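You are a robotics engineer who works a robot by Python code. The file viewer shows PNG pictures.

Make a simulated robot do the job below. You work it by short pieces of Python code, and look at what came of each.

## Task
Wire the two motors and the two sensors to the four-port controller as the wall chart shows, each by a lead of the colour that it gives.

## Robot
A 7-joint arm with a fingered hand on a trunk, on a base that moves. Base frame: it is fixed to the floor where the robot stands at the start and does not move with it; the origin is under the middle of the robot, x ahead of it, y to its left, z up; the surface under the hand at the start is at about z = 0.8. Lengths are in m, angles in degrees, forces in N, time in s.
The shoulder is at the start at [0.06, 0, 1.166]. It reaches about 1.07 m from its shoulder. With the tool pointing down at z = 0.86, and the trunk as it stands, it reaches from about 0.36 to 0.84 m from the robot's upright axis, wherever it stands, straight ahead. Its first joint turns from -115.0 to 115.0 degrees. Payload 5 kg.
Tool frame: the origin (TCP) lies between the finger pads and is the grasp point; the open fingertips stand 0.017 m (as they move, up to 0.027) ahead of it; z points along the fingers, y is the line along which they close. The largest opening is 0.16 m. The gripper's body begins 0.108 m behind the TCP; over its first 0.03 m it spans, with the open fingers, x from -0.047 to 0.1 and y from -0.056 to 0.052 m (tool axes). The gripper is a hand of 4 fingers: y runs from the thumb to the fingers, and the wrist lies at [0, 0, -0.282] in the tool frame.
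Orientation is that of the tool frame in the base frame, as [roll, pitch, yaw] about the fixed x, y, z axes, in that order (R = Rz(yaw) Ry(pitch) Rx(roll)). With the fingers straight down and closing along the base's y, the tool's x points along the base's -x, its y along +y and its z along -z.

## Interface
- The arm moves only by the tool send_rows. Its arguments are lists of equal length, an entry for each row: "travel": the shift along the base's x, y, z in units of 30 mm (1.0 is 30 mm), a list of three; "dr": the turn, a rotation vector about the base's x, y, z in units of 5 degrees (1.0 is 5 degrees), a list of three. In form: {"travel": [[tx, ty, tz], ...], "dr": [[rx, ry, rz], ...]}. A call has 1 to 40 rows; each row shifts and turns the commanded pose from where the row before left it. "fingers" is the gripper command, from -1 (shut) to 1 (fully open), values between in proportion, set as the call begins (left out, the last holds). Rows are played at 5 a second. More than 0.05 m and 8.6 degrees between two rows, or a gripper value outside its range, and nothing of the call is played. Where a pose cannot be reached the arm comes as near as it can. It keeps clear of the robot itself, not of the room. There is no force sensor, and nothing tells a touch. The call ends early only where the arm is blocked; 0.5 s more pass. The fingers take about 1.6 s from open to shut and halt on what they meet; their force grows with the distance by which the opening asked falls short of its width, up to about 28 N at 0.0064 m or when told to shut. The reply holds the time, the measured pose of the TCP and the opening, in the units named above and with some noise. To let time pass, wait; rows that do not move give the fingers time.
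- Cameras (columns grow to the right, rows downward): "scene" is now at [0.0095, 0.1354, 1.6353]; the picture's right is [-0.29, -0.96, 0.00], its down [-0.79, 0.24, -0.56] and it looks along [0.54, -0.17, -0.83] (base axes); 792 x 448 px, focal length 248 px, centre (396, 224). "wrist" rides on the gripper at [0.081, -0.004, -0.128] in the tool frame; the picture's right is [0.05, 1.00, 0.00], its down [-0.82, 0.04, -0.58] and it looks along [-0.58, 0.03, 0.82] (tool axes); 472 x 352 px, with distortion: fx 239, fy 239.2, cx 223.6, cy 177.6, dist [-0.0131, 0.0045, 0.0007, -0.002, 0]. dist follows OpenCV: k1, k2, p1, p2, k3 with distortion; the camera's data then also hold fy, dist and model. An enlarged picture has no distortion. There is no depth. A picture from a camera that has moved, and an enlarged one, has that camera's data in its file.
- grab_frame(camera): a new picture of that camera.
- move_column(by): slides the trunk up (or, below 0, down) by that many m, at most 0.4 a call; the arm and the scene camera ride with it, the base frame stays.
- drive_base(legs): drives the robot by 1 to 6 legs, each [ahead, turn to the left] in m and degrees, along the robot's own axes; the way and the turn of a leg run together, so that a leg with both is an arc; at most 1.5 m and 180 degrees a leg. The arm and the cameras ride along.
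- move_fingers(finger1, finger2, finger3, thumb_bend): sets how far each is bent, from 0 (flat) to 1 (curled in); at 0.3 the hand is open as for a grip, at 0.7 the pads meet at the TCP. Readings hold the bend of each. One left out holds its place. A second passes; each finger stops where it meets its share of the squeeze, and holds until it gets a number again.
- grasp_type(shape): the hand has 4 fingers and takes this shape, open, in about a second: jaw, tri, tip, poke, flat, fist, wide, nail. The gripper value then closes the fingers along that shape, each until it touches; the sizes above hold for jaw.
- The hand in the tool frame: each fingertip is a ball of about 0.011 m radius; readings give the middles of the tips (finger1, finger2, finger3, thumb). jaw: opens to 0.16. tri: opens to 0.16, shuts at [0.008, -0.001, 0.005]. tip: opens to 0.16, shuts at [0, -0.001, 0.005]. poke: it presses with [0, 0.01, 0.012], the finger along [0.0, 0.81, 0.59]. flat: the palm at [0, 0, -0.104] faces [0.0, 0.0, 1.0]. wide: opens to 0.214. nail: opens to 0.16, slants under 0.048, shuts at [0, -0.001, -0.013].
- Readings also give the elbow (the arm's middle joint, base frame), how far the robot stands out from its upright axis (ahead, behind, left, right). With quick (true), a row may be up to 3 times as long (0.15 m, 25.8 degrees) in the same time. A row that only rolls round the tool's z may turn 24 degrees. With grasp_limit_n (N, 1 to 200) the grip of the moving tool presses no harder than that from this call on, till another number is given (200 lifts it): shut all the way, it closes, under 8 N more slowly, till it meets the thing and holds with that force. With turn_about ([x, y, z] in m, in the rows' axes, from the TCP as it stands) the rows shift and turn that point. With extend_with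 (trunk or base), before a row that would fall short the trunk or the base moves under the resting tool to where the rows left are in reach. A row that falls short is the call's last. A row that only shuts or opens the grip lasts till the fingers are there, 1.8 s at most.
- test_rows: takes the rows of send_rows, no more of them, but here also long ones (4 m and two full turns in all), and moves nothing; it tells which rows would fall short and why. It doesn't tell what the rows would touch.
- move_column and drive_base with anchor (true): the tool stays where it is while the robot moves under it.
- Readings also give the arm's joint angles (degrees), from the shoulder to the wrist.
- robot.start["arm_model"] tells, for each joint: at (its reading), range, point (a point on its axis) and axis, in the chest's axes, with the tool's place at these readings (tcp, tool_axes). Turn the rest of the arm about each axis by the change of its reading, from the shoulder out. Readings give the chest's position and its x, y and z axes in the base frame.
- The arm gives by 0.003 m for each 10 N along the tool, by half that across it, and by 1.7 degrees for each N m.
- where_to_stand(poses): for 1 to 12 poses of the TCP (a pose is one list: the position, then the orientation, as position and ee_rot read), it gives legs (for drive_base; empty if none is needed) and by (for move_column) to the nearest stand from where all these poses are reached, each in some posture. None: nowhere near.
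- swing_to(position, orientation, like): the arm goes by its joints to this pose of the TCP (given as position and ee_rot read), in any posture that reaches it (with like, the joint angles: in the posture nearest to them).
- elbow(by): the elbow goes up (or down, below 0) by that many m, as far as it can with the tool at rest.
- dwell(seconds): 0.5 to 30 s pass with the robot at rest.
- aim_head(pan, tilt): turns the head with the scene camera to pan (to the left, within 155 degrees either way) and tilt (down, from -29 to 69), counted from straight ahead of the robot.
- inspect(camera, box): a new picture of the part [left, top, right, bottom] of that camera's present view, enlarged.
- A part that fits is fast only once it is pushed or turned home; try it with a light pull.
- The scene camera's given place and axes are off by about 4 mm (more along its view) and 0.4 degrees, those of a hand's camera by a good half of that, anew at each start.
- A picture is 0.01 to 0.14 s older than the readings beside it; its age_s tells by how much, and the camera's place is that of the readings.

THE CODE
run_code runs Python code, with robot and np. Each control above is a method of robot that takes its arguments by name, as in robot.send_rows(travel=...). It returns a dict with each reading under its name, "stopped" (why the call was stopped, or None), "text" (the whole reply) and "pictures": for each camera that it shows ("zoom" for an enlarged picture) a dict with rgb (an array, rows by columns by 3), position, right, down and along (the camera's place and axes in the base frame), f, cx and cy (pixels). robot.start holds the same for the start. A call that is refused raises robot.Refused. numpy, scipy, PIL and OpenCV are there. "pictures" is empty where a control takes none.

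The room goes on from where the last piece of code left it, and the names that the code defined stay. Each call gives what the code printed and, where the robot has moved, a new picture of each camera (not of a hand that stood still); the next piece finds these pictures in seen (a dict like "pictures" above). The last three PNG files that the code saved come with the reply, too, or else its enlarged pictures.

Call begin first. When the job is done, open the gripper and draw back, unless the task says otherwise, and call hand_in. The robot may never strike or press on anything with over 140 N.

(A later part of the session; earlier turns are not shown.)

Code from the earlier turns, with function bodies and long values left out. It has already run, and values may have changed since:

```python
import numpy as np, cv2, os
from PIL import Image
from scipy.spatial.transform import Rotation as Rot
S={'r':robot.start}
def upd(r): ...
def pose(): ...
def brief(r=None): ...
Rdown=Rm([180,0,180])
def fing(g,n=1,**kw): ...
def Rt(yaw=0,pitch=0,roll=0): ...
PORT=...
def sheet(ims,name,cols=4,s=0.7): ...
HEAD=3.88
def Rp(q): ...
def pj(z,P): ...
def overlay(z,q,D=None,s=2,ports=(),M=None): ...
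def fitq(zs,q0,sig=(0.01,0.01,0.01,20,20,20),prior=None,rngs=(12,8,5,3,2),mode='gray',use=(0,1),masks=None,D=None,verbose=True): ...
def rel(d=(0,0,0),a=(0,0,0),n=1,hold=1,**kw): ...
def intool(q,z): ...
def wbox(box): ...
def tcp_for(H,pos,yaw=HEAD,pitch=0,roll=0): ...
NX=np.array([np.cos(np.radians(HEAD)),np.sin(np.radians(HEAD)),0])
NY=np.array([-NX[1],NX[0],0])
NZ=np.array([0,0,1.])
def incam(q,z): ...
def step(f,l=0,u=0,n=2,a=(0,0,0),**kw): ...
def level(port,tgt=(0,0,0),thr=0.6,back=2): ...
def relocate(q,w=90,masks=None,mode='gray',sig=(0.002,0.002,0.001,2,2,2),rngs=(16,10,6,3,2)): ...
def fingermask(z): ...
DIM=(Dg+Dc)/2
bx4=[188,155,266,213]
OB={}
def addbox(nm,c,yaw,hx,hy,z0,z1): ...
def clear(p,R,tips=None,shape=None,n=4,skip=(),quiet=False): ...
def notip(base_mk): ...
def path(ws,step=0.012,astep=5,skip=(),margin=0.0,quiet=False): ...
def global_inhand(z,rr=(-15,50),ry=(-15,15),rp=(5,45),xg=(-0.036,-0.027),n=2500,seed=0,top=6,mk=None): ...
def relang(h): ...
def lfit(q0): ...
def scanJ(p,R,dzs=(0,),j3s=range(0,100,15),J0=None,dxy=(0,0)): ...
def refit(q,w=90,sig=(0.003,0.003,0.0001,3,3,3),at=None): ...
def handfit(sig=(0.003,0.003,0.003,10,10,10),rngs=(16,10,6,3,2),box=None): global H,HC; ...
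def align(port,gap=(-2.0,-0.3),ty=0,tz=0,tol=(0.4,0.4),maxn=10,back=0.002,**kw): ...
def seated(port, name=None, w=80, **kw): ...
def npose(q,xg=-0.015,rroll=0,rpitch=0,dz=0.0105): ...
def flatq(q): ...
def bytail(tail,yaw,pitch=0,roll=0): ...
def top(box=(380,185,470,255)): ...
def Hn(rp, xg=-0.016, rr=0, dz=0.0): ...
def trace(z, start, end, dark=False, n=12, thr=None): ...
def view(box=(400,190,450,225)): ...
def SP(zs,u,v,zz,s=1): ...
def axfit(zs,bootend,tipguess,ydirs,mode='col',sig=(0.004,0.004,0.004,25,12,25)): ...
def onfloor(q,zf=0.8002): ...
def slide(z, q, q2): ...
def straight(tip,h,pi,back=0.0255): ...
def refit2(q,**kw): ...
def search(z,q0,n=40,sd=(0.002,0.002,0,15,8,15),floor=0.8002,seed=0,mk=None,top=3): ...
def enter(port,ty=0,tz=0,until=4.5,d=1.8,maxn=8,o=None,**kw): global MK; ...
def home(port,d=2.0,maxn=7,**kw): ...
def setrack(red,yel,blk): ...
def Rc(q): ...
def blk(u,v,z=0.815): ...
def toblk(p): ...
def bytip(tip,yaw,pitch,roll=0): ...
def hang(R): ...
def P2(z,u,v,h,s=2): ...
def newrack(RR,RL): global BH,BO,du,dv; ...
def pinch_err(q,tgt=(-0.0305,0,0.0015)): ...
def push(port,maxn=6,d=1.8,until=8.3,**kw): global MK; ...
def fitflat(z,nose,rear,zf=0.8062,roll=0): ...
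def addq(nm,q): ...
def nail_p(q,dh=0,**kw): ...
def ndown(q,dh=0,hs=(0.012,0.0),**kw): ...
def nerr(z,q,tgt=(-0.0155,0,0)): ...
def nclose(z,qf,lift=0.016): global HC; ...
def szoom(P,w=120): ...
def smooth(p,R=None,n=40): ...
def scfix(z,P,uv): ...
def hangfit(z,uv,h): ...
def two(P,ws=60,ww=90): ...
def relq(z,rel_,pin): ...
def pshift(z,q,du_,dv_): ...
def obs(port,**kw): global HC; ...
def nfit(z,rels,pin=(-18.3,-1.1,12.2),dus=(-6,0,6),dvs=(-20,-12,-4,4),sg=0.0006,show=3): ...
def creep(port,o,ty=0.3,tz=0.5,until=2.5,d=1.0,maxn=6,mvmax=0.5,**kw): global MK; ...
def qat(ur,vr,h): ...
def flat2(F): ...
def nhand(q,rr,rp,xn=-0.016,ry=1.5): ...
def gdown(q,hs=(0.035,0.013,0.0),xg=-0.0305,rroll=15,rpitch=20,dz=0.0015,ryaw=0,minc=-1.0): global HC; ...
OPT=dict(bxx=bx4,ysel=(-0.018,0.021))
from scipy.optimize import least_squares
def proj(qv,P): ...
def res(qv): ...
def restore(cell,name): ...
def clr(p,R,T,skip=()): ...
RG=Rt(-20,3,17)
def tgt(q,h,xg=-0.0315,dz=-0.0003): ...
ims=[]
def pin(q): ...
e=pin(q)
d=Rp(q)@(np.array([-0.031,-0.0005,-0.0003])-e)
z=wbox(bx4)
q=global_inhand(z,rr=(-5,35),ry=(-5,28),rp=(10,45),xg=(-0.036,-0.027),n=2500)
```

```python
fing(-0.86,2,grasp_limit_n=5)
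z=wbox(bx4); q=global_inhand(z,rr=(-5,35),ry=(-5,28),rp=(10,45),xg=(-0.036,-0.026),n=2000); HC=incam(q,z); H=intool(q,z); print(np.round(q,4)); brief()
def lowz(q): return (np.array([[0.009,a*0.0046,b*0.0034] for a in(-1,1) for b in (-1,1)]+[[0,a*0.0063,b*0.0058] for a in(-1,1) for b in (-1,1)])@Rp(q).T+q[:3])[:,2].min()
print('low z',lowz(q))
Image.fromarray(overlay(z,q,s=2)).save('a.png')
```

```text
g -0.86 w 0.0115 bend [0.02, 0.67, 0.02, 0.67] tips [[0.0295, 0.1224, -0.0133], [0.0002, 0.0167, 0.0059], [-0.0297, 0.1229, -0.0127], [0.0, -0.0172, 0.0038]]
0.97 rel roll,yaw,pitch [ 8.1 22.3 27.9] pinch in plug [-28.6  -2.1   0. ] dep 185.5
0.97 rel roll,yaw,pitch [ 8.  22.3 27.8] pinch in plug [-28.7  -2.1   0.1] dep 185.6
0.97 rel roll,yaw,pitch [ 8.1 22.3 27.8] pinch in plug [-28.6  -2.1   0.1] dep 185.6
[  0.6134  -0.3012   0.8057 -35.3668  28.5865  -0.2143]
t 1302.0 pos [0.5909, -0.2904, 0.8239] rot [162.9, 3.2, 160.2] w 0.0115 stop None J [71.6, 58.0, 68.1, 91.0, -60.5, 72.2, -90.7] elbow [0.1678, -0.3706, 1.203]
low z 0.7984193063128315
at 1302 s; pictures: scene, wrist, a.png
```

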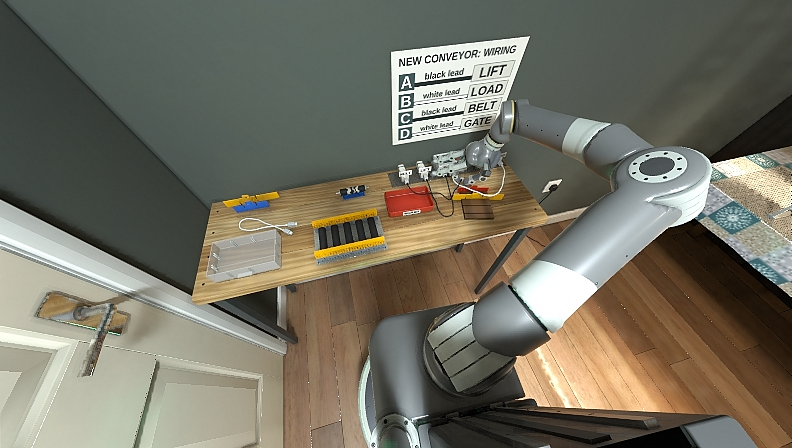

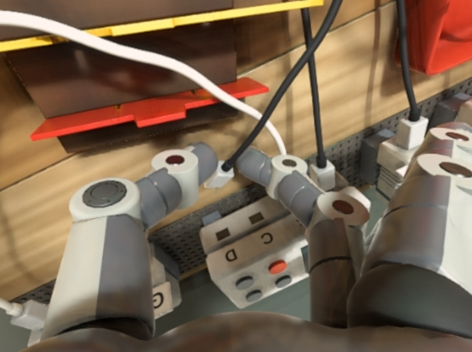

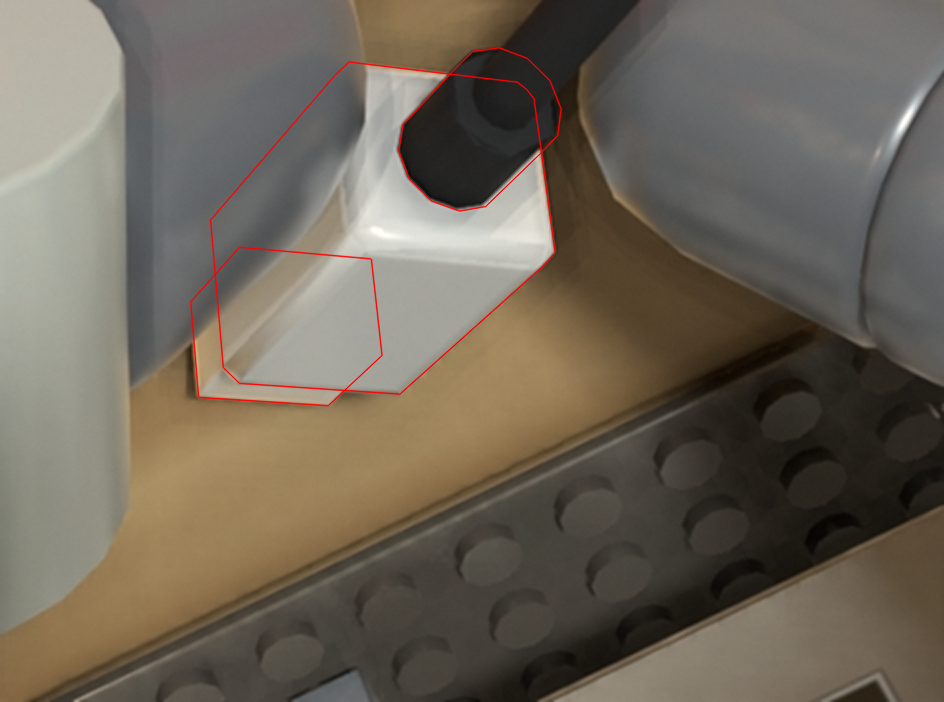

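```python
Tg=np.array([[0.03,0.1245,-0.0148],[0,0.0104,0.0052],[-0.03,0.1245,-0.0148],[0,-0.0151,0.0035]]); lg=(Tg[1]+Tg[3])/2
def handat(port,depth,ro,pi,ya=0,pin_=(-0.031,-0.0,0)):
    Rq=Rp(np.r_[0,0,0,HEAD+ya,0,0]); R=Rq@Rot.from_euler('x',ro,degrees=True).as_matrix()@Rot.from_euler('y',-pi,degrees=True).as_matrix()@Rdown
    c_=PORT[port]+NX*depth/1000+Rq@(np.array(pin_)-[0.009,0,0]); return c_-R@lg,R
for pi in (20,28,35):
    for ro in (2,6,10,15):
        print(pi,ro,[ [(a,b,c_[:6]) for a,b,c_ in clr(*handat('C',d,ro,pi),Tg,skip=('K',))[:3]] for d in (3,9.3)])
```

```text
20 2 [[(-2.0, 'bootB', 'f2_0'), (5.3, 'LIFTlab', 'f3_0'), (5.5, 'plugB', 'f2_0')], [(-6.5, 'bootB', 'f2_0'), (-1.0, 'LIFTlab', 'f3_0'), (-0.7, 'plugB', 'f2_0')]]
20 6 [[(-1.5, 'bootB', 'f2_0'), (5.5, 'plugB', 'f2_0'), (6.0, 'LIFTlab', 'f3_0')], [(-5.1, 'bootB', 'f2_0'), (-0.6, 'plugB', 'f2_0'), (0.1, 'LIFTlab', 'f3_0')]]
20 10 [[(-0.8, 'bootB', 'f2_0'), (5.6, 'plugB', 'f2_0'), (9.9, 'LIFTlab', 'f3_0')], [(-4.0, 'bootB', 'f2_0'), (-0.4, 'plugB', 'f2_0'), (5.4, 'LIFTlab', 'f3_0')]]
20 15 [[(0.3, 'bootB', 'f2_0'), (5.8, 'plugB', 'f2_0'), (17.0, 'table', 'thumbn')], [(-2.4, 'bootB', 'f2_0'), (0.2, 'plugB', 'f2_0'), (14.1, 'LIFTlab', 'f3_0')]]
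28 2 [[(-1.6, 'bootB', 'f2_0'), (3.9, 'tray3', 'f1_0'), (5.7, 'plugB', 'f2_0')], [(-6.3, 'bootB', 'f2_0'), (-0.2, 'plugB', 'f2_0'), (3.2, 'LIFTlab', 'f3_0')]]
28 6 [[(-1.1, 'bootB', 'f2_0'), (5.7, 'plugB', 'f2_0'), (10.8, 'LIFTlab', 'f3_0')], [(-5.0, 'bootB', 'f2_0'), (-0.1, 'plugB', 'f2_0'), (5.0, 'LIFTlab', 'f3_0')]]
28 10 [[(-0.5, 'bootB', 'f2_0'), (5.8, 'plugB', 'f2_0'), (14.8, 'LIFTlab', 'f3_0')], [(-4.0, 'bootB', 'f2_0'), (0.1, 'plugB', 'f2_0'), (10.1, 'LIFTlab', 'f3_0')]]
28 15 [[(0.5, 'bootB', 'f2_0'), (6.0, 'plugB', 'f2_0'), (17.7, 'table', 'thumbn')], [(-2.5, 'bootB', 'f2_0'), (0.4, 'plugB', 'f2_0'), (17.7, 'table', 'thumbn')]]
35 2 [[(-1.2, 'bootB', 'f2_0'), (0.4, 'tray3', 'f1_0'), (5.9, 'plugB', 'f2_0')], [(-6.1, 'bootB', 'f2_0'), (0.1, 'plugB', 'f2_0'), (0.2, 'tray3', 'f1_0')]]
35 6 [[(-0.8, 'bootB', 'f2_0'), (5.9, 'plugB', 'f2_0'), (8.0, 'tray3', 'f1_0')], [(-5.0, 'bootB', 'f2_0'), (0.1, 'plugB', 'f2_0'), (7.9, 'tray3', 'f1_0')]]
35 10 [[(-0.3, 'bootB', 'f2_0'), (6.0, 'plugB', 'f2_0'), (16.5, 'tray3', 'f1_0')], [(-4.1, 'bootB', 'f2_0'), (0.3, 'plugB', 'f2_0'), (14.2, 'LIFTlab', 'f3_0')]]
35 15 [[(0.7, 'bootB', 'f2_0'), (6.1, 'plugB', 'f2_0'), (18.4, 'table', 'thumbn')], [(-2.7, 'bootB', 'f2_0'), (0.5, 'plugB', 'f2_0'), (18.4, 'table', 'thumbn')]]
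at 1302 s; pictures: none, as the robot has not moved
```

```python
rel([-0.0007,0.0005,0.0003],n=1,grasp_limit_n=6)
r=upd(robot.move_fingers(finger1=0,finger2=0.78,finger3=0,thumb_bend=0.76)); print(r['bend'],r['fingertips'])
z=wbox(bx4); q=global_inhand(z,rr=(-10,30),ry=(-5,28),rp=(10,45),xg=(-0.036,-0.026),n=2000); HC=incam(q,z); H=intool(q,z); print(np.round(q,4)); brief()
print('low z',lowz(q))
Image.fromarray(overlay(z,q,s=2)).save('a.png')
```

```text
[0.01, 0.69, 0.0, 0.69] [[0.0299, 0.1268, -0.0163], [0.0004, 0.0144, 0.0058], [-0.0307, 0.127, -0.0169], [-0.0002, -0.0094, 0.0018]]
0.99 rel roll,yaw,pitch [ 9.9  2.4 38.5] pinch in plug [-29.7   1.   -1.3] dep 186.2
0.99 rel roll,yaw,pitch [10.3  3.3 36.6] pinch in plug [-28.    0.7  -1. ] dep 184.3
0.99 rel roll,yaw,pitch [ 9.6  4.8 33.4] pinch in plug [-27.8  -0.2   0.3] dep 184.1
[ 0.6154 -0.2913  0.8071 -9.8299 34.2259  9.1638]
t 1303.8 pos [0.5893, -0.2898, 0.8256] rot [162.9, 3.2, 160.2] w 0.1256 stop None J [71.8, 57.9, 68.1, 91.2, -60.4, 72.2, -90.7] elbow [0.1696, -0.3748, 1.2041]
low z 0.7986076803799969
at 1304 s; pictures: scene, wrist, a.png
```

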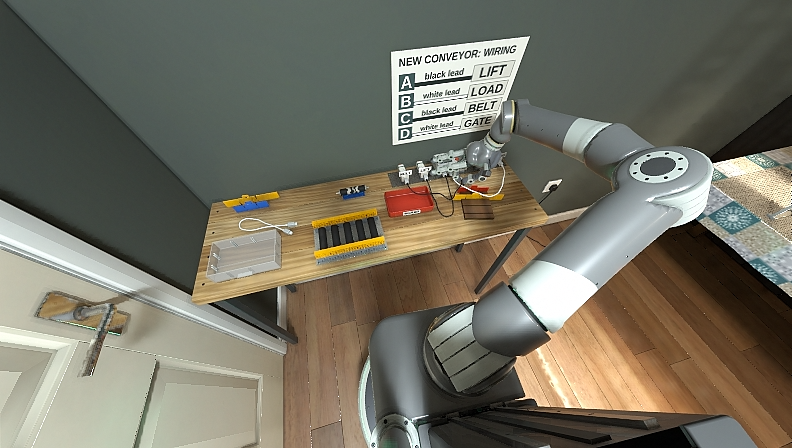

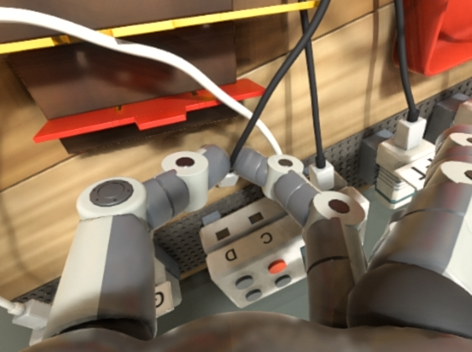

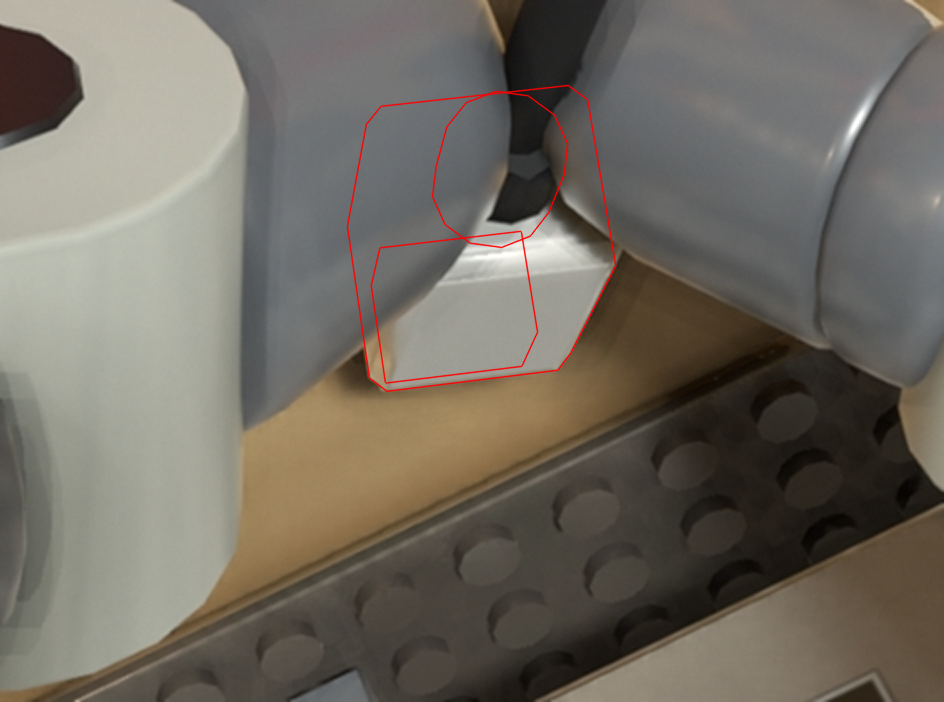

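```python
im=np.clip(z['rgb'].astype(float)*1.3,0,255).astype(np.uint8)[40:220,150:330]
Image.fromarray(cv2.resize(im,None,fx=5,fy=5,interpolation=cv2.INTER_CUBIC)).save('a.png')
zs=szoom(q[:3],50); Image.fromarray(zs['rgb']).save('b.png'); print(DIM)
```

```text
[0.0221 0.013  0.0121 0.0091 0.0093 0.0069 0.007  0.0035 0.001  0.0001
 0.0012]
at 1304 s; pictures: a.png, b.png
```

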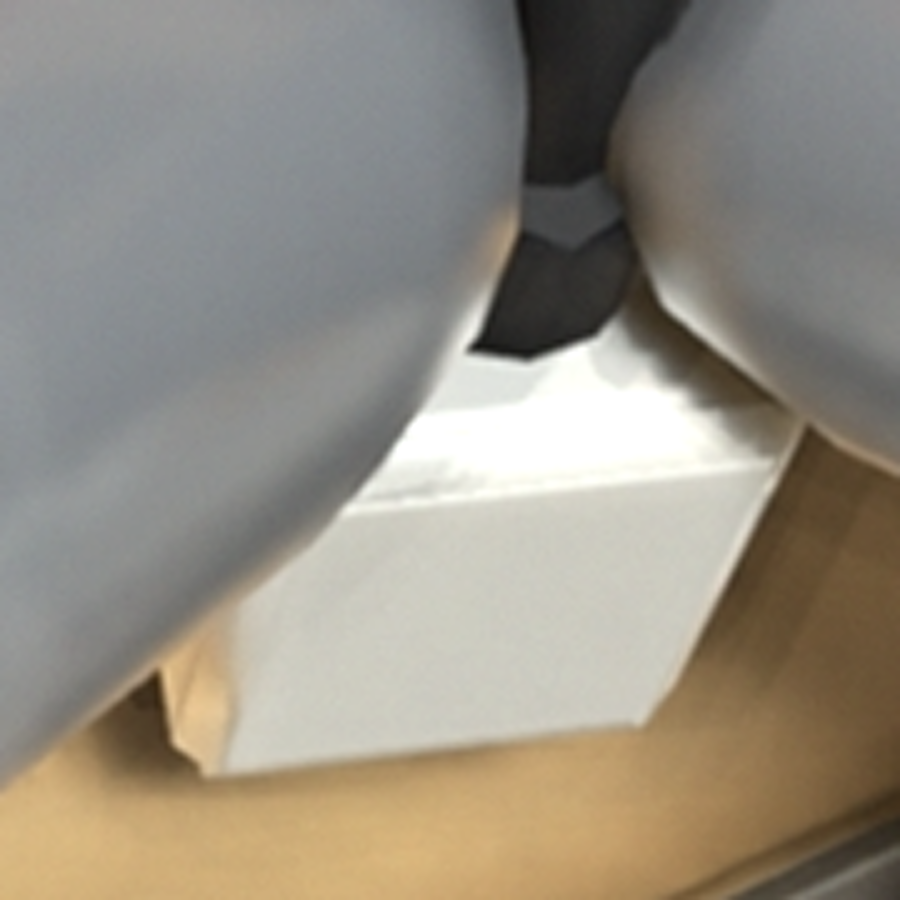

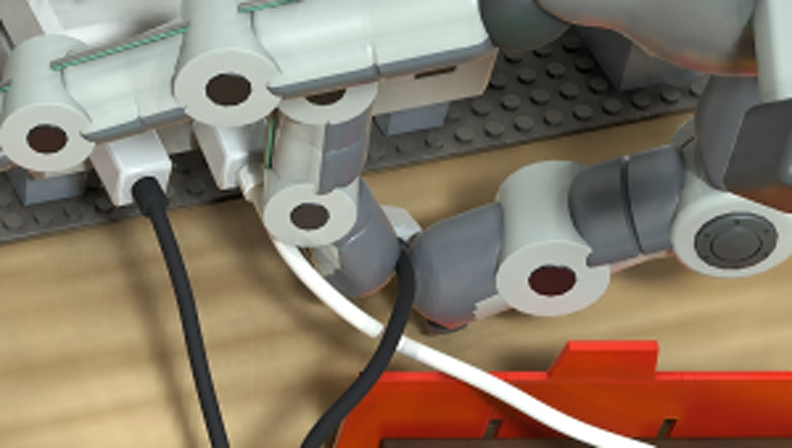

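```python
P5=lambda u,v:np.array([u/5+150-0.4,v/5+40-0.4])
M=np.array([[0,-0.0055,0.00605],[0,0.0055,0.00605],[-0.0215,0.0057,0.0059],[-0.0221,-0.0003,0.0035],[-0.0291,0,0.0035]]); U=np.array([P5(210,775),P5(640,725),P5(770,462),P5(527,358),P5(572,247)])
for wfl in (0,3000):
    f_=lambda qv:np.r_[((pj(z,M@Rp(qv).T+qv[:3])-U)*np.array([[1,1],[1,1],[1,1],[0.3,1],[0.3,1]])).ravel(),(lowz(qv)-0.8002)*wfl]
    s=least_squares(f_,q,x_scale=[1e-3]*3+[1]*3); qv=s.x; print(round(s.cost,1),np.round(qv,4),lowz(qv)); pin(qv)
q=fitq(z,qv,(0.001,0.001,0.0003,2,1,2),rngs=(3,2,2),mode='col',masks=[fingermask(z)]); pin(q); HC=incam(q,z); H=intool(q,z)
Image.fromarray(overlay(z,q,s=2)).save('a.png')
```

```text
7.4 [  0.6142  -0.2912   0.8081 -11.5211  31.8021  10.3236] 0.7998494483294498
pinch in plug [-28.1  -0.2  -0.3] rel [ 8.   3.  35.8]
7.4 [  0.6138  -0.2912   0.8085 -11.4395  31.8546  10.3609] 0.8001881943748936
pinch in plug [-27.7  -0.1  -0.4] rel [ 8.   2.9 35.8]
q [ 0.6139 -0.2913  0.8085] [-12.1  32.1  10.3] n 21 med 0.03 sd [0.32 0.17 0.29] [1.1 0.9 1.8]
pinch in plug [-27.7  -0.3  -0.5] rel [ 7.7  3.5 35.9]
at 1304 s; pictures: a.png
```

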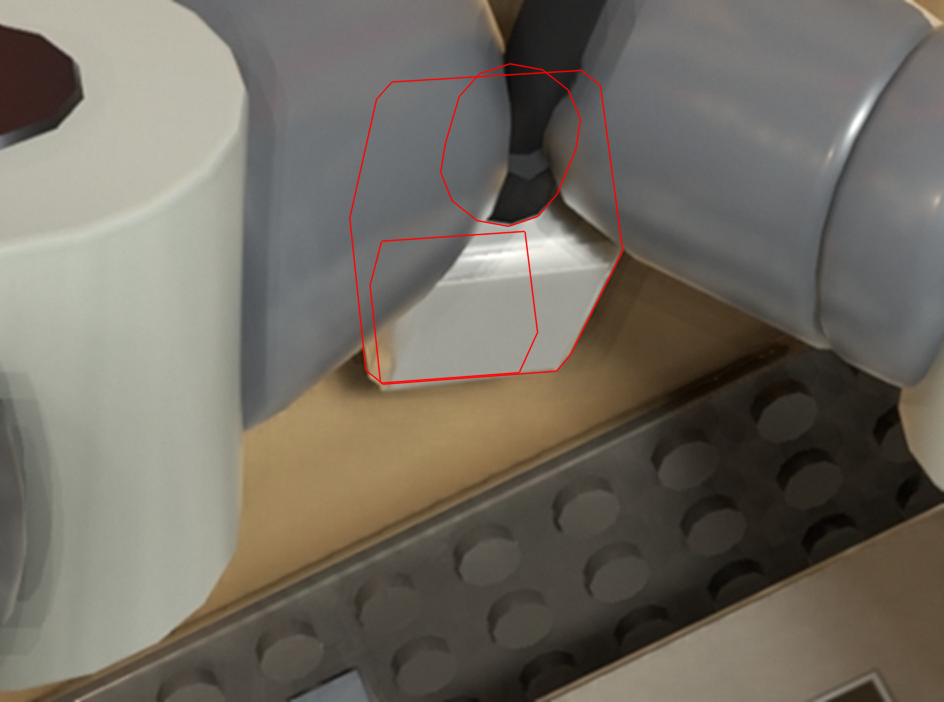

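```python
del OB['K']
for k in ('A','B','LIFT','LOAD','BELT'): addbox('boot'+k,PORT[k]-NX*0.030,HEAD,0.008,0.0015,0.8345,0.8378)
rel([-0.003,0,0.02],n=4)
z,q=handfit(sig=(0.002,0.002,0.002,4,4,4),rngs=(8,5,3,2)); ims=[overlay(z,q,s=1)]
p0,R0=pose(); path([(p0+[0.0,0,0.03],Rt(-10,15,14)),(p0+[0.0,0.005,0.05],Rt(2,22,11))],step=0.008,astep=3); rel()
z,q=handfit(sig=(0.002,0.002,0.002,4,4,4),rngs=(8,5,3,2)); ims.append(overlay(z,q,s=1)); print(S['r']['fingertips'])
sheet(ims,'a.png',2,1.8)
```

```text
score 0.98 q [  0.6114  -0.2905   0.829  -11.9154  32.3779   9.8026] rel [ 8.3  3.4 36.2] pinch in plug [-27.4   0.1  -1.3] dep 184.1
t 1307.6 pos [0.5877, -0.2842, 0.8938] rot [168.8, 21.8, -178.0] w 0.1256 stop None J [83.8, 54.3, 80.3, 102.0, -62.3, 61.6, -105.5] elbow [0.0995, -0.375, 1.2289]
score 0.52 q [ 0.6152 -0.2789  0.8867  5.6614 14.792  -0.548 ] rel [10.4  3.  36.7] pinch in plug [-26.7   1.2  -2.9] dep 184.0
[[0.0299, 0.1268, -0.0163], [0.0004, 0.0144, 0.0058], [-0.029, 0.1247, -0.0142], [-0.0002, -0.0094, 0.0018]]
at 1308 s; pictures: scene, wrist, a.png
```

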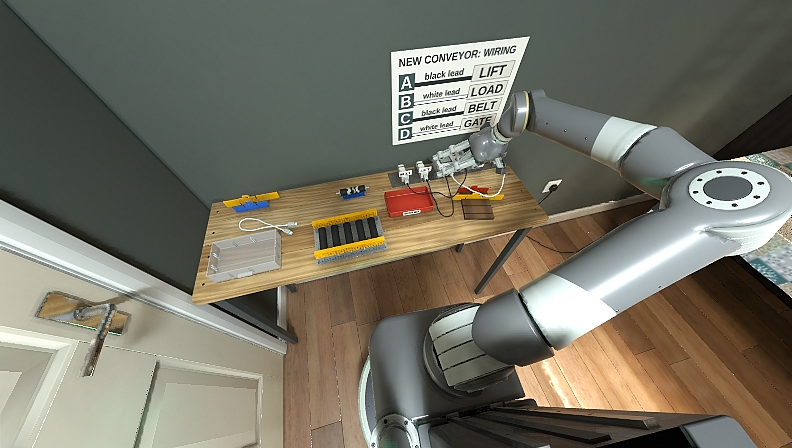

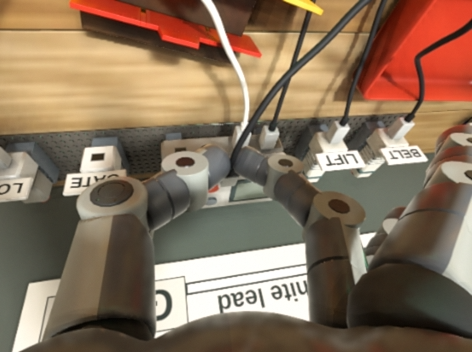

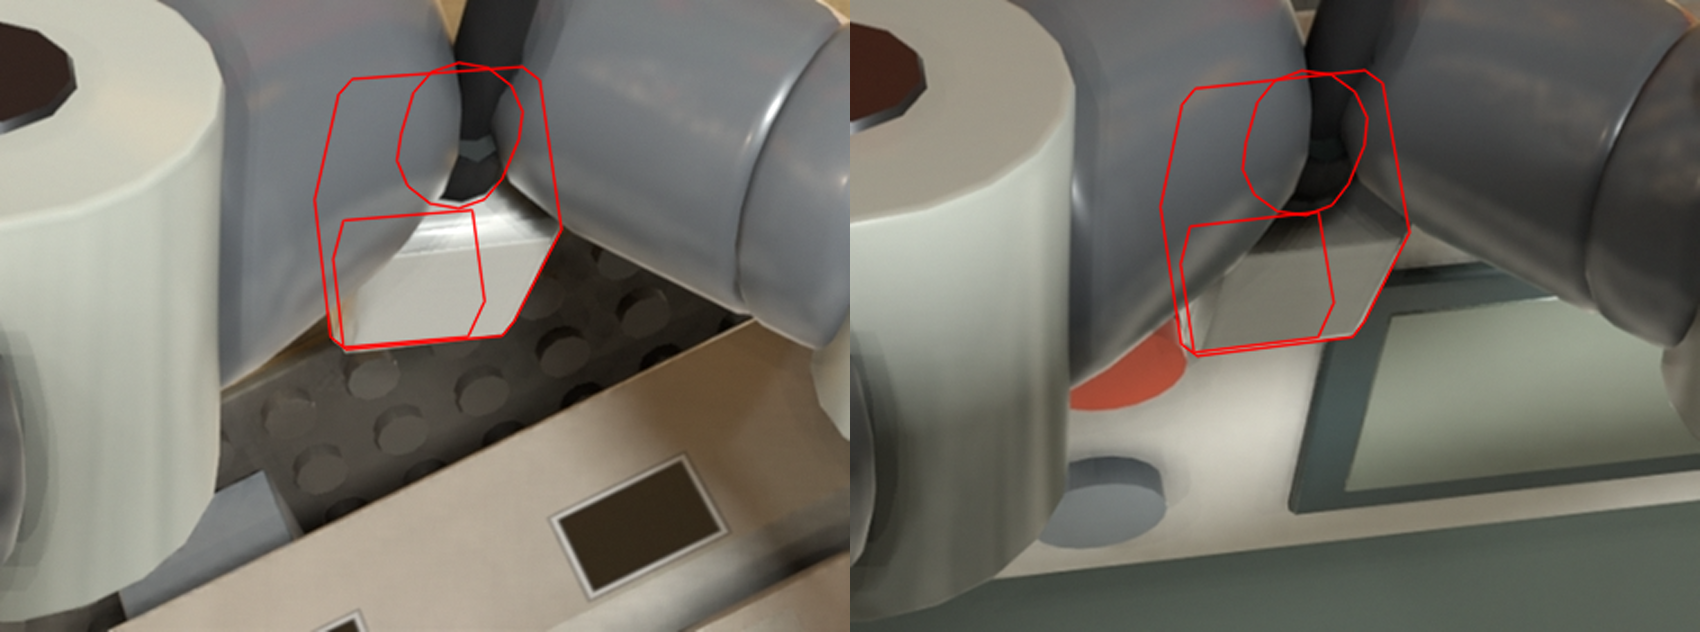

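```python
def tiplow(q): return q[:3]+Rp(q)@np.array([0.009,0,-0.0034])
R=Rt(1,17,10); Pt=PORT['B']+NX*0.007+NY*0.012; Pt[2]=0.869+0.004
qh=np.r_[R@H[0],Rot.from_matrix(R@H[1]).as_euler('ZYX',degrees=True)]; p=Pt-tiplow(qh); print(p,qh[3:]); clear(p,R); clear(p+[-0.002,0,-0.015],R)
path([(p+[-0.005,0,0.006],R),(p,R)],step=0.006,astep=3); rel()
z,q=handfit(sig=(0.001,0.002,0.001,3,3,3),rngs=(6,3,2,2)); print(tiplow(q)); ims=[overlay(z,q,s=1)]
for k in range(3):
    rel([-0.0004,0,-0.003],n=1)
    z,q=handfit(sig=(0.001,0.003,0.001,3,6,3),rngs=(16,10,6,3,2)); print(tiplow(q)); ims.append(overlay(z,q,s=1))
sheet(ims,'a.png',4,1.0)
```

```text
[ 0.6091 -0.2472  0.8886] [ 4.1644 19.6459 -1.3288]
[(18.9, 'ctrl', 'thumb0'), (26.9, 'plugB', 'thumbnail'), (30.1, 'plugA', 'f2nail'), (31.1, 'bootB', 'thumbnail')]
[(12.1, 'plugB', 'thumbnail'), (15.3, 'plugA', 'f2nail'), (16.1, 'bootB', 'thumbnail'), (16.3, 'ctrl', 'thumb0')]
t 1310.2 pos [0.6074, -0.2463, 0.8906] rot [170.1, 17.3, -178.6] w 0.1256 stop None J [75.4, 52.3, 77.2, 99.3, -63.6, 65.0, -100.3] elbow [0.143, -0.3578, 1.2393]
score 0.94 q [ 0.635  -0.2406  0.881   4.0336 18.5604 -0.1069] rel [ 9.   3.3 35.8] pinch in plug [-27.6  -0.2  -2.6] dep 184.2
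[ 0.6424 -0.2401  0.8749]
score 0.98 q [ 0.6349 -0.2418  0.8754  4.2592 18.8311 -0.4321] rel [ 9.3  3.1 36.1] pinch in plug [-27.3   1.   -0.4] dep 184.2
[ 0.6423 -0.2413  0.8693]
score 0.98 q [ 0.6346 -0.2426  0.873   3.9878 18.224  -0.1503] rel [ 9.   3.3 35.5] pinch in plug [-27.4   0.3  -2.3] dep 184.3
[ 0.6421 -0.2421  0.8669]
score 0.98 q [ 0.6343 -0.2425  0.8718  3.4801 14.3826 -0.0218] rel [ 9.   3.2 31.6] pinch in plug [-27.4   1.3  -2.1] dep 184.4
[ 0.6422 -0.242   0.8663]
at 1313 s; pictures: scene, wrist, a.png
```

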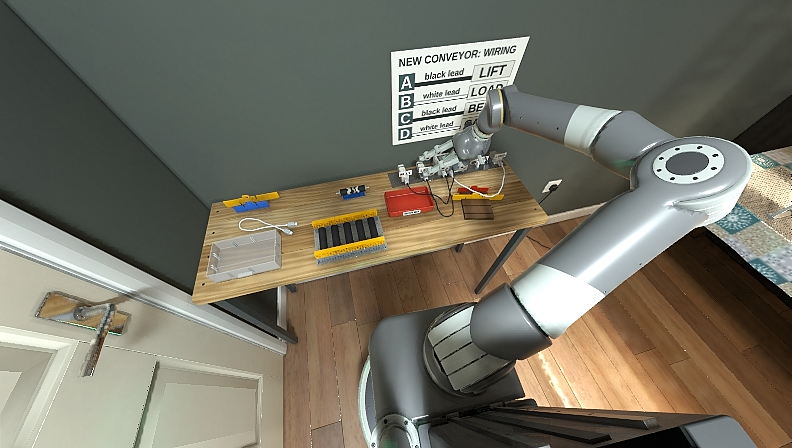

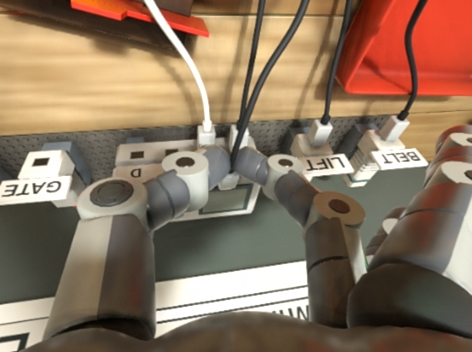

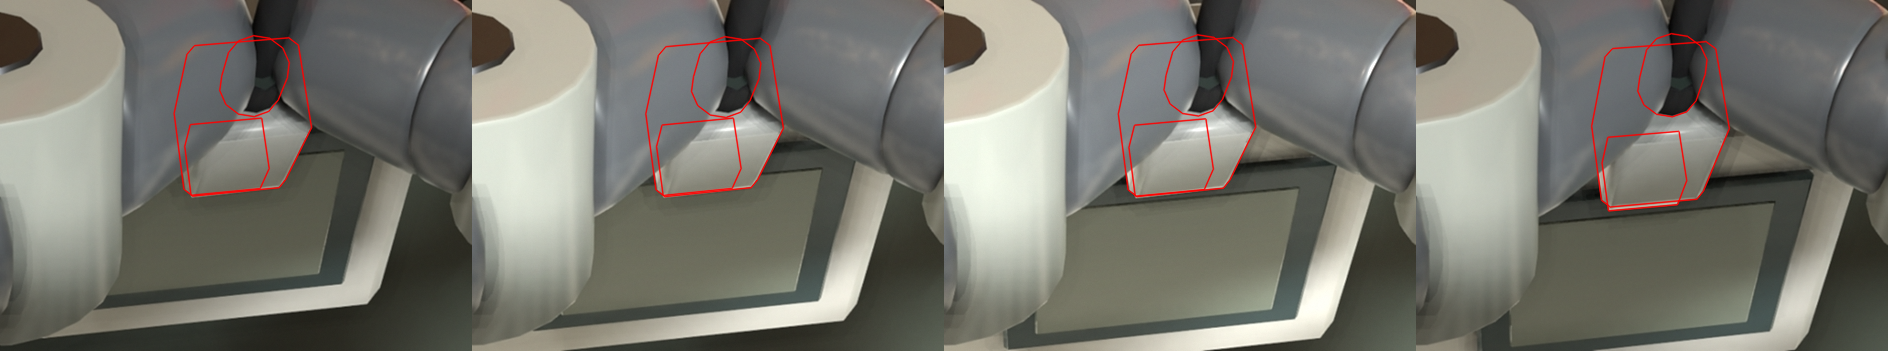

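```python
ims=[]
for k in range(2):
    rel([-0.0003,0,-0.003],n=1)
    z,q=handfit(sig=(0.001,0.003,0.001,3,6,3),rngs=(16,10,6,3,2)); print(tiplow(q)); ims.append(overlay(z,q,s=1))
rel([-0.004,0,0.008],n=2)
z,q=handfit(sig=(0.002,0.003,0.002,3,6,3),rngs=(16,10,6,3,2)); ims.append(overlay(z,q,s=1)); print(S['r']['fingertips'])
sheet(ims,'a.png',3,1.3)
```

```text
score 0.96 q [ 0.6349 -0.2424  0.8701  3.5974  9.4847  0.8537] rel [ 8.3  2.3 26.8] pinch in plug [-29.8  -0.1  -0.9] dep 184.1
[ 0.6432 -0.2418  0.8652]
score 0.5 q [ 0.637  -0.241   0.8693  7.3215 13.7325  0.1418] rel [ 9.7 -0.6 31.6] pinch in plug [-30.7   1.4  -6.1] dep 183.8
[ 0.6449 -0.24    0.8639]
score 0.97 q [ 0.6302 -0.242   0.8765  3.4956  6.0065  0.7946] rel [ 8.5  1.9 23.4] pinch in plug [-28.1   0.4  -1.3] dep 183.0
[[0.0299, 0.1268, -0.0163], [0.0004, 0.0144, 0.0058], [-0.029, 0.1247, -0.0142], [-0.0002, -0.0094, 0.0018]]
at 1315 s; pictures: scene, wrist, a.png
```

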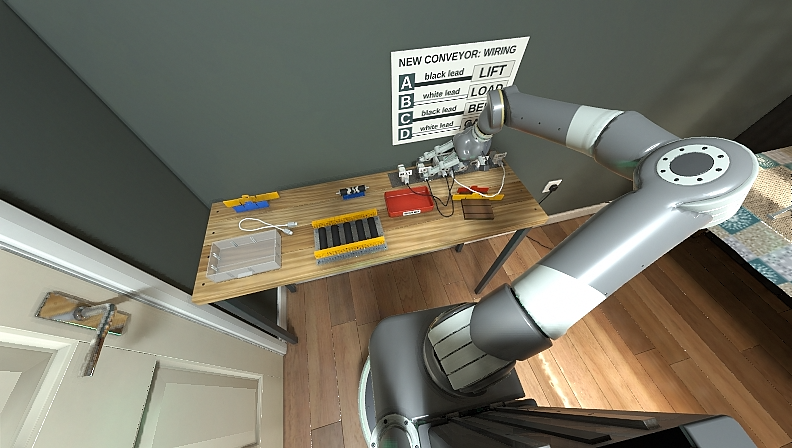

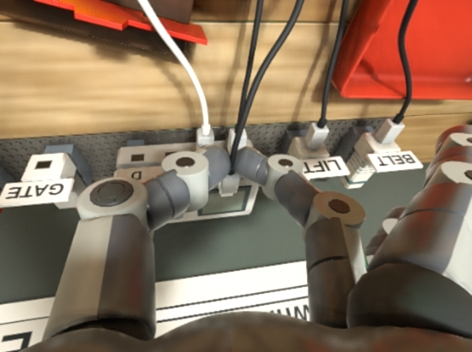

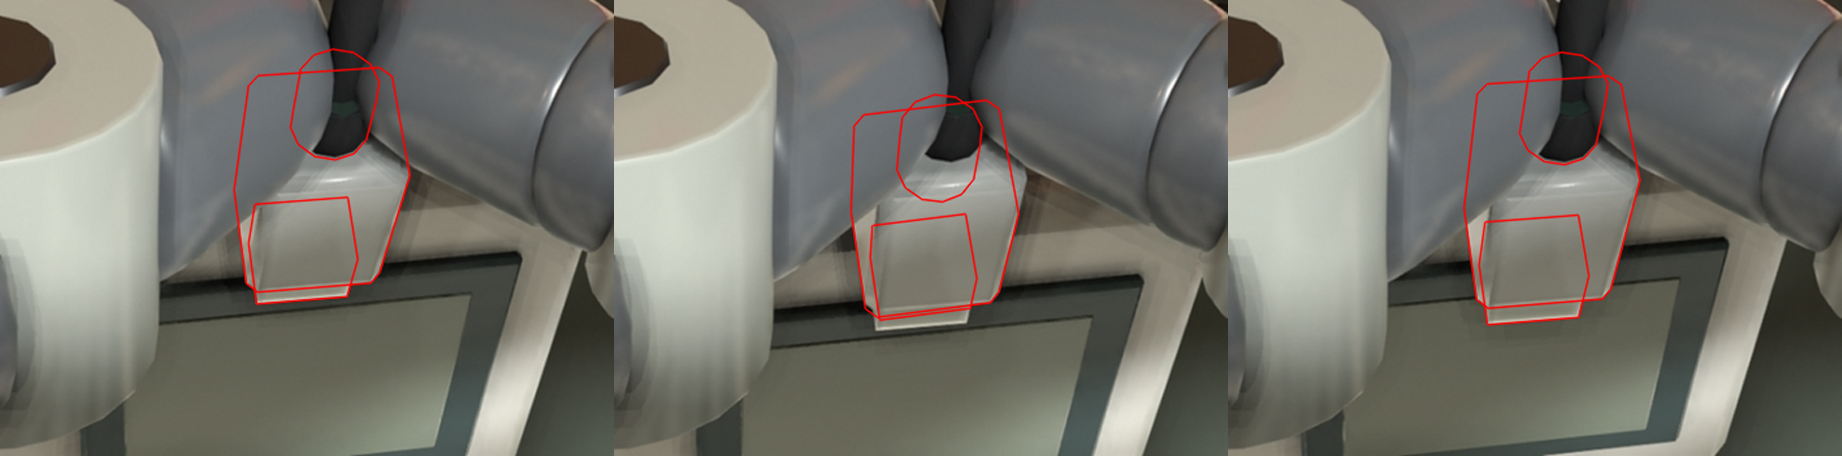

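```python
MK=fingermask; FIXDEP=0.1834
p,R=tcp_for(H,PORT['C']-NX*0.021+NZ*0.008); clear(p,R); p0,R0=pose()
path([(np.array([p[0],p0[1]-0.015,p0[2]]),R0),(p+[0,0,0.025],R),(p,R)],step=0.007,astep=3); rel()
o=obs('C',**OPT); o=obs('C',**OPT); level('C',tgt=(0,-0.5,0.5))
o,ok=align('C',tz=0.3,gap=(-2.0,-0.8),tol=(0.3,0.4),**OPT); print(o,ok)
Image.fromarray(S['ov']).save('a.png'); print(S['r']['fingertips'])
```

```text
[(7.5, 'bootB', 'f2_0'), (17.7, 'plugB', 'f2_0'), (23.7, 'red', 'f2_drum1'), (26.2, 'bootA', 'f2_drum1')]
t 1317.6 pos [0.5899, -0.2897, 0.8469] rot [170.9, 23.1, -178.3] w 0.1255 stop None J [82.7, 56.2, 76.2, 105.5, -66.7, 53.8, -99.2] elbow [0.1059, -0.3854, 1.2187]
tip [-8.86 -0.05  8.62] rigid [-8.66  0.1   8.68] ypr [-0.7  0.6 -0.2] moved 0.14 dep 182.9 fix [ 1.1 -0.1  0.2] ncc 0.99
tip [-8.68 -0.03  8.51] rigid [-8.52  0.    8.41] ypr [-0.7  0.7 -0.3] moved 0.01 dep 183.2 fix [ 0.9 -0.2  0.2] ncc 0.99
tip [-11.61  -0.05   9.36] rigid [-11.44   0.02   9.3 ] ypr [ 0.3 -0.5  0.5] moved 0.04 dep 183.2 fix [ 0.3 -0.3 -0.2] ncc 0.99
tip [-6.38 -0.42  2.57] rigid [-6.16 -0.38  2.58] ypr [ 0.3 -0.5  0.4] moved 0.1 dep 183.2 fix [ 0.8 -0.6 -0.6] ncc 0.99
tip [-1.62  0.86  0.63] rigid [-1.46  0.85  0.63] ypr [ 0.4 -0.1  0.3] moved 0.05 dep 183.2 fix [ 1.2 -0.8  0.5] ncc 0.99
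tip [-3.52 -0.39  0.69] rigid [-3.42 -0.37  0.63] ypr [ 0.3 -0.2  0.5] moved 0.01 dep 183.3 fix [ 0.4 -0.2  0.3] ncc 0.99
tip [-0.91  0.11  0.51] rigid [-0.83  0.13  0.47] ypr [ 0.3 -0.2  0.6] moved 0.01 dep 183.3 fix [ 0.5 -0.1  1.2] ncc 0.99
[-0.9118  0.1132  0.5052] True
[[0.0299, 0.1268, -0.0163], [0.0004, 0.0144, 0.0058], [-0.029, 0.1247, -0.0142], [-0.0002, -0.0094, 0.0018]]
at 1321 s; pictures: scene, wrist, a.png
```

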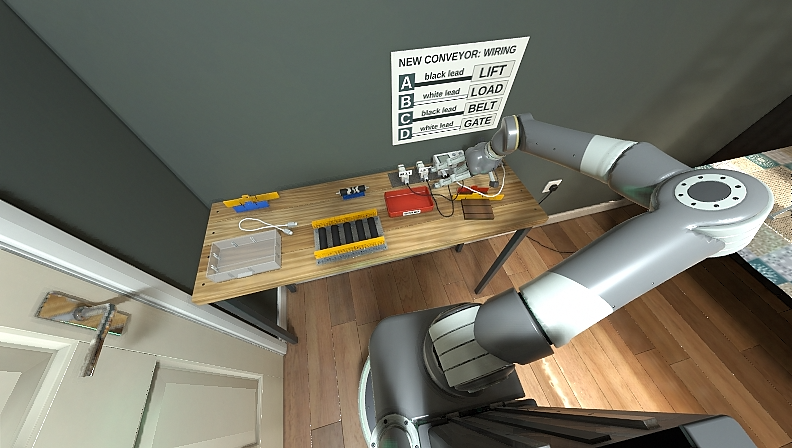

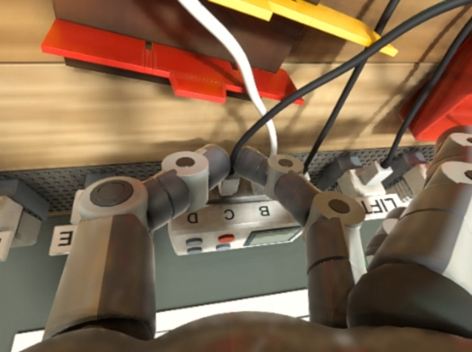

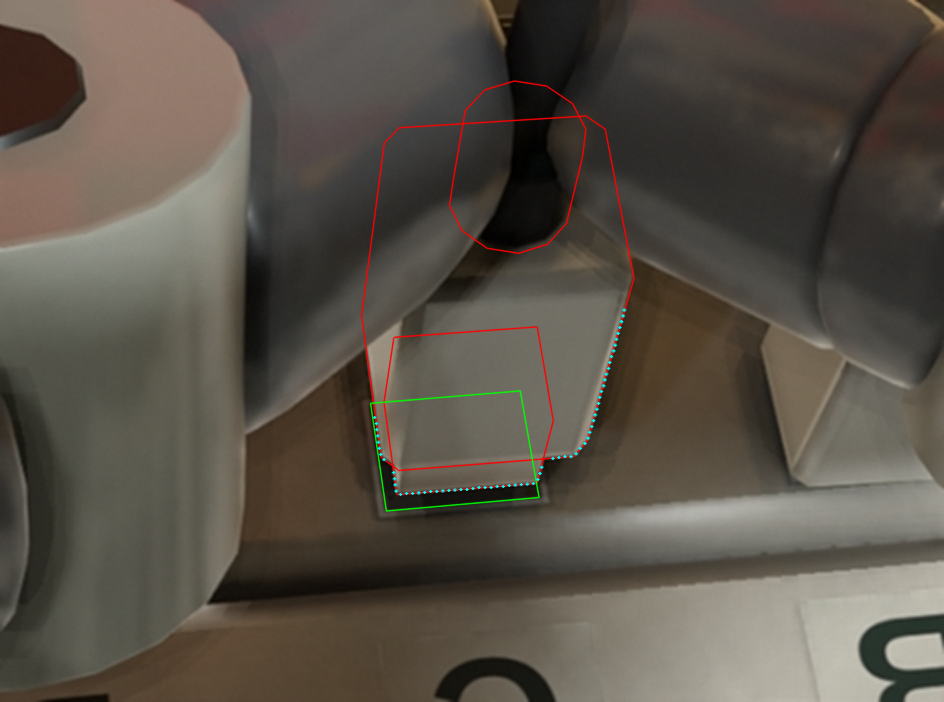

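```python
o=creep('C',o,ty=0.1,tz=0.4,until=2.5,d=1.1,maxn=4,**OPT); print(o)
```

```text
tip [-0.04 -0.02  0.01] rigid [0.23 0.65 0.39] ypr [-0.7  0.3 -1.3] moved 0.63 dep 183.2 fix [ 2.2 -1.4  0.3] ncc 0.99
[-0.0426 -0.0152  0.0079]
at 1322 s; pictures: scene, wrist, a.png
```

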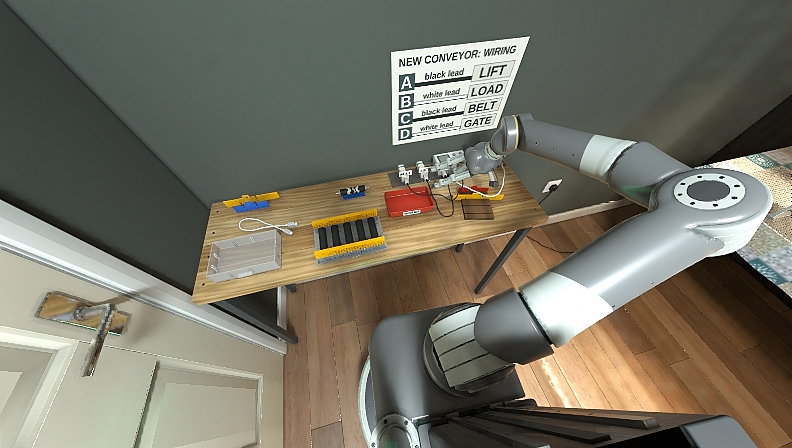

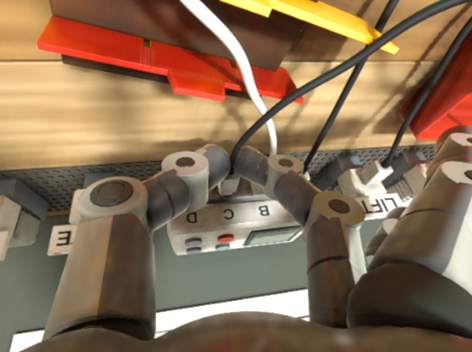

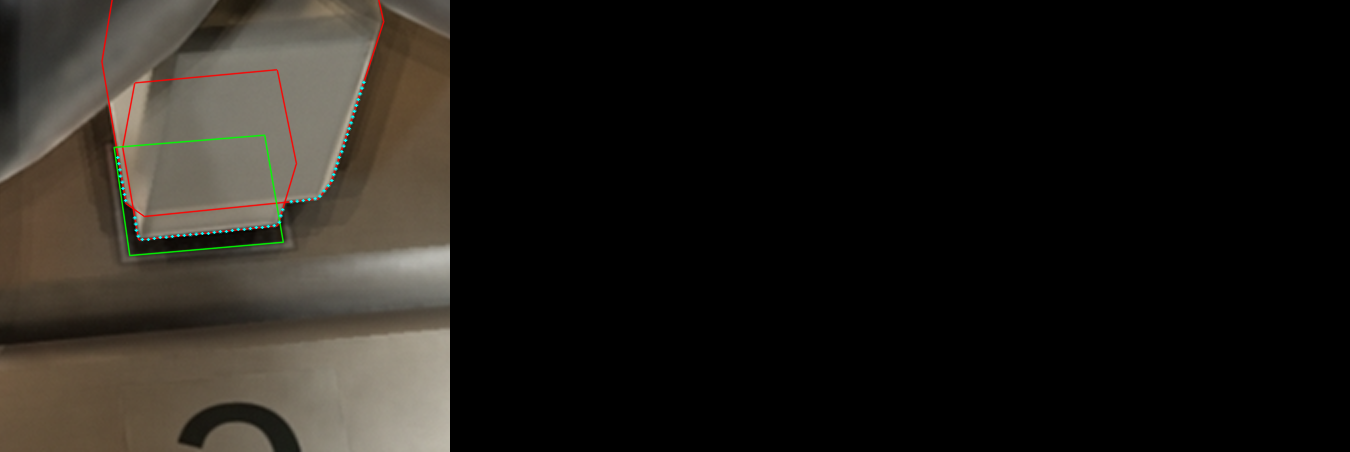

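```python
ims=[]
step(1.0,-0.4,0.4,n=1); MK=fingermask; o=obs('C',**OPT); ims.append(S['ov'][200:,300:750])
if S['q'][4]<3 and abs(S['q'][3]-HEAD)<3:
    step(1.2,np.clip(-o[1]*0.5,-0.4,0.4),np.clip((0.2-o[2])*0.5,-0.4,0.4),n=1); MK=notip(fingermask); o=obs('C',**OPT); ims.append(S['ov'][200:,300:750])
sheet(ims,'a.png',2,1.6)
```

```text
tip [ 0.73 -0.02  0.09] rigid [ 0.96 -0.54  0.63] ypr [ 0.   1.1 -1.8] moved 0.61 dep 183.4 fix [ 0.7  0.3 -0.9] ncc 0.99
tip [ 1.81  0.05 -0.13] rigid [ 1.74 -0.48 -0.33] ypr [ 0.9  0.9 -2.2] moved 0.44 dep 183.4 fix [ 0.6 -0.2  0.2] ncc 0.99
at 1323 s; pictures: scene, wrist, a.png
```

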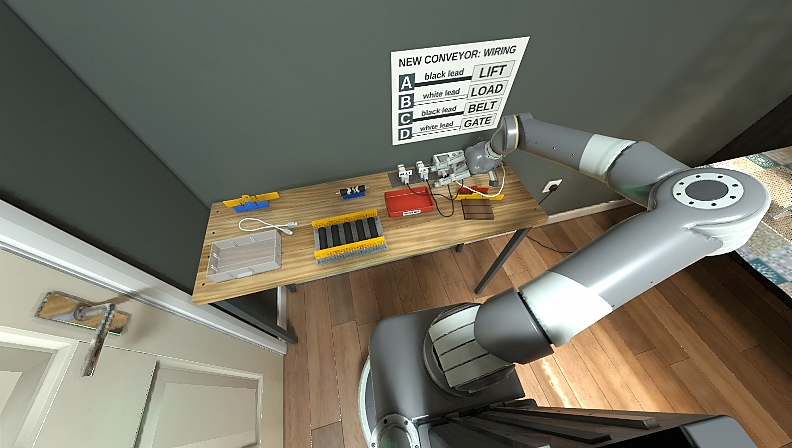

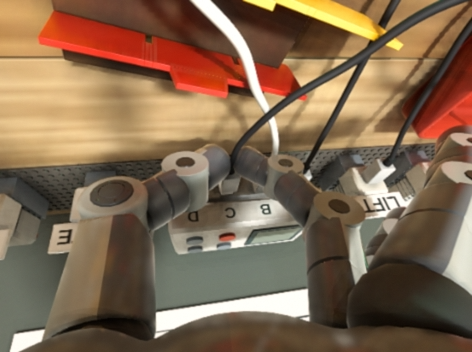

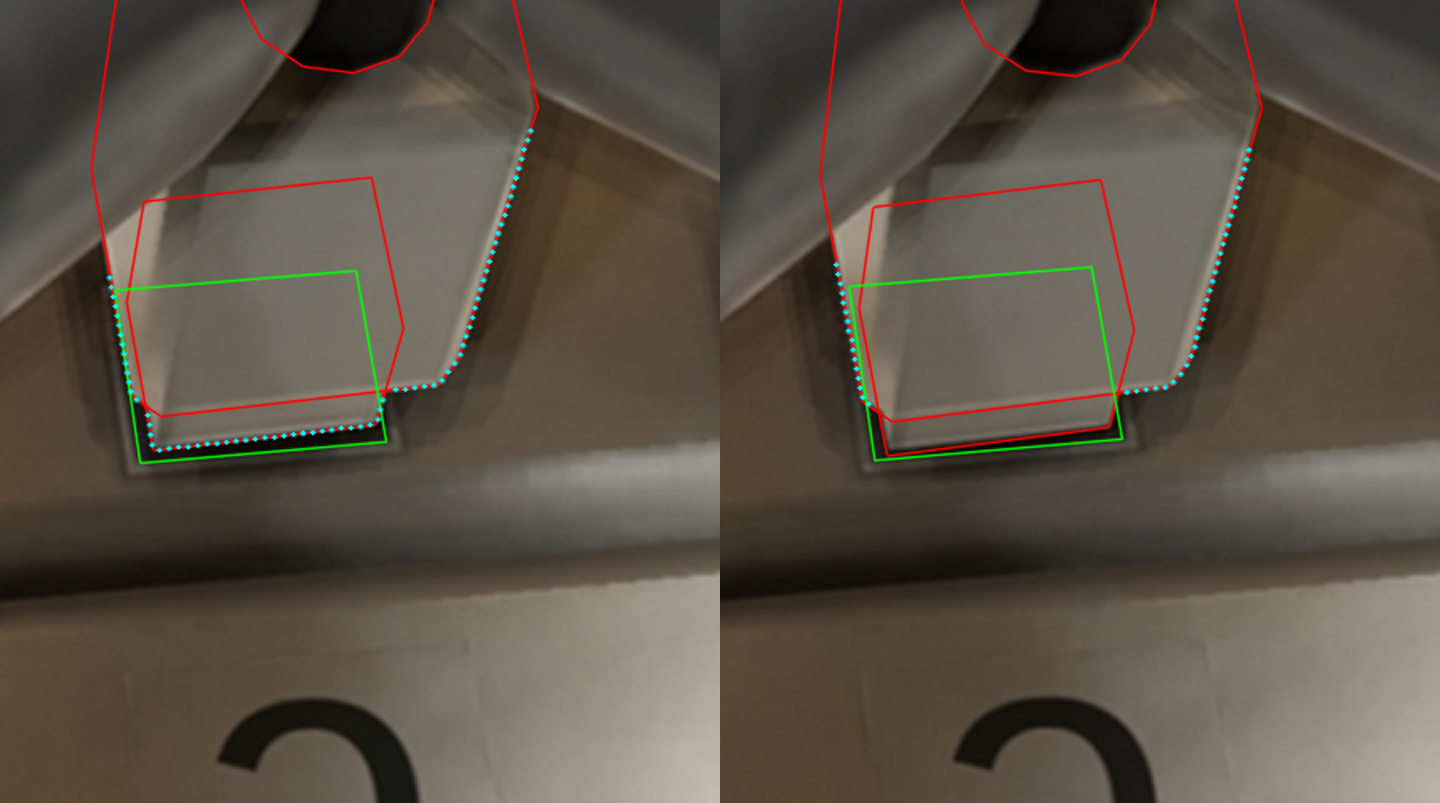

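```python
ims=[]
for k in range(2):
    step(1.5,0.2 if k==0 else 0,0.5 if k==0 else 0.1,n=1); MK=notip(fingermask); o=obs('C',**OPT); ims.append(S['ov'][200:,300:750]); print((pose()[0]-PORT['C'])@NX*1000,pose()[0][2])
    if abs(S['q'][4])>3 or abs(S['q'][3]-HEAD)>3: break
sheet(ims,'a.png',2,1.6); print(S['r']['fingertips'])
```

```text
tip [ 2.65 -0.14  0.29] rigid [2.86 0.38 0.7 ] ypr [-0.3  1.  -2.9] moved 0.56 dep 183.3 fix [ 0.5  0.2 -1. ] ncc 0.98
-36.82265392845303 0.8397
tip [ 3.09 -0.13  0.21] rigid [3.11 0.02 0.22] ypr [-0.7  1.1 -3.1] moved 0.09 dep 183.4 fix [-0.1  1.3 -0.8] ncc 0.98
-36.67047925679161 0.839
[[0.0299, 0.1268, -0.0163], [0.0004, 0.0144, 0.0058], [-0.029, 0.1247, -0.0142], [-0.0002, -0.0094, 0.0018]]
at 1324 s; pictures: scene, wrist, a.png
```

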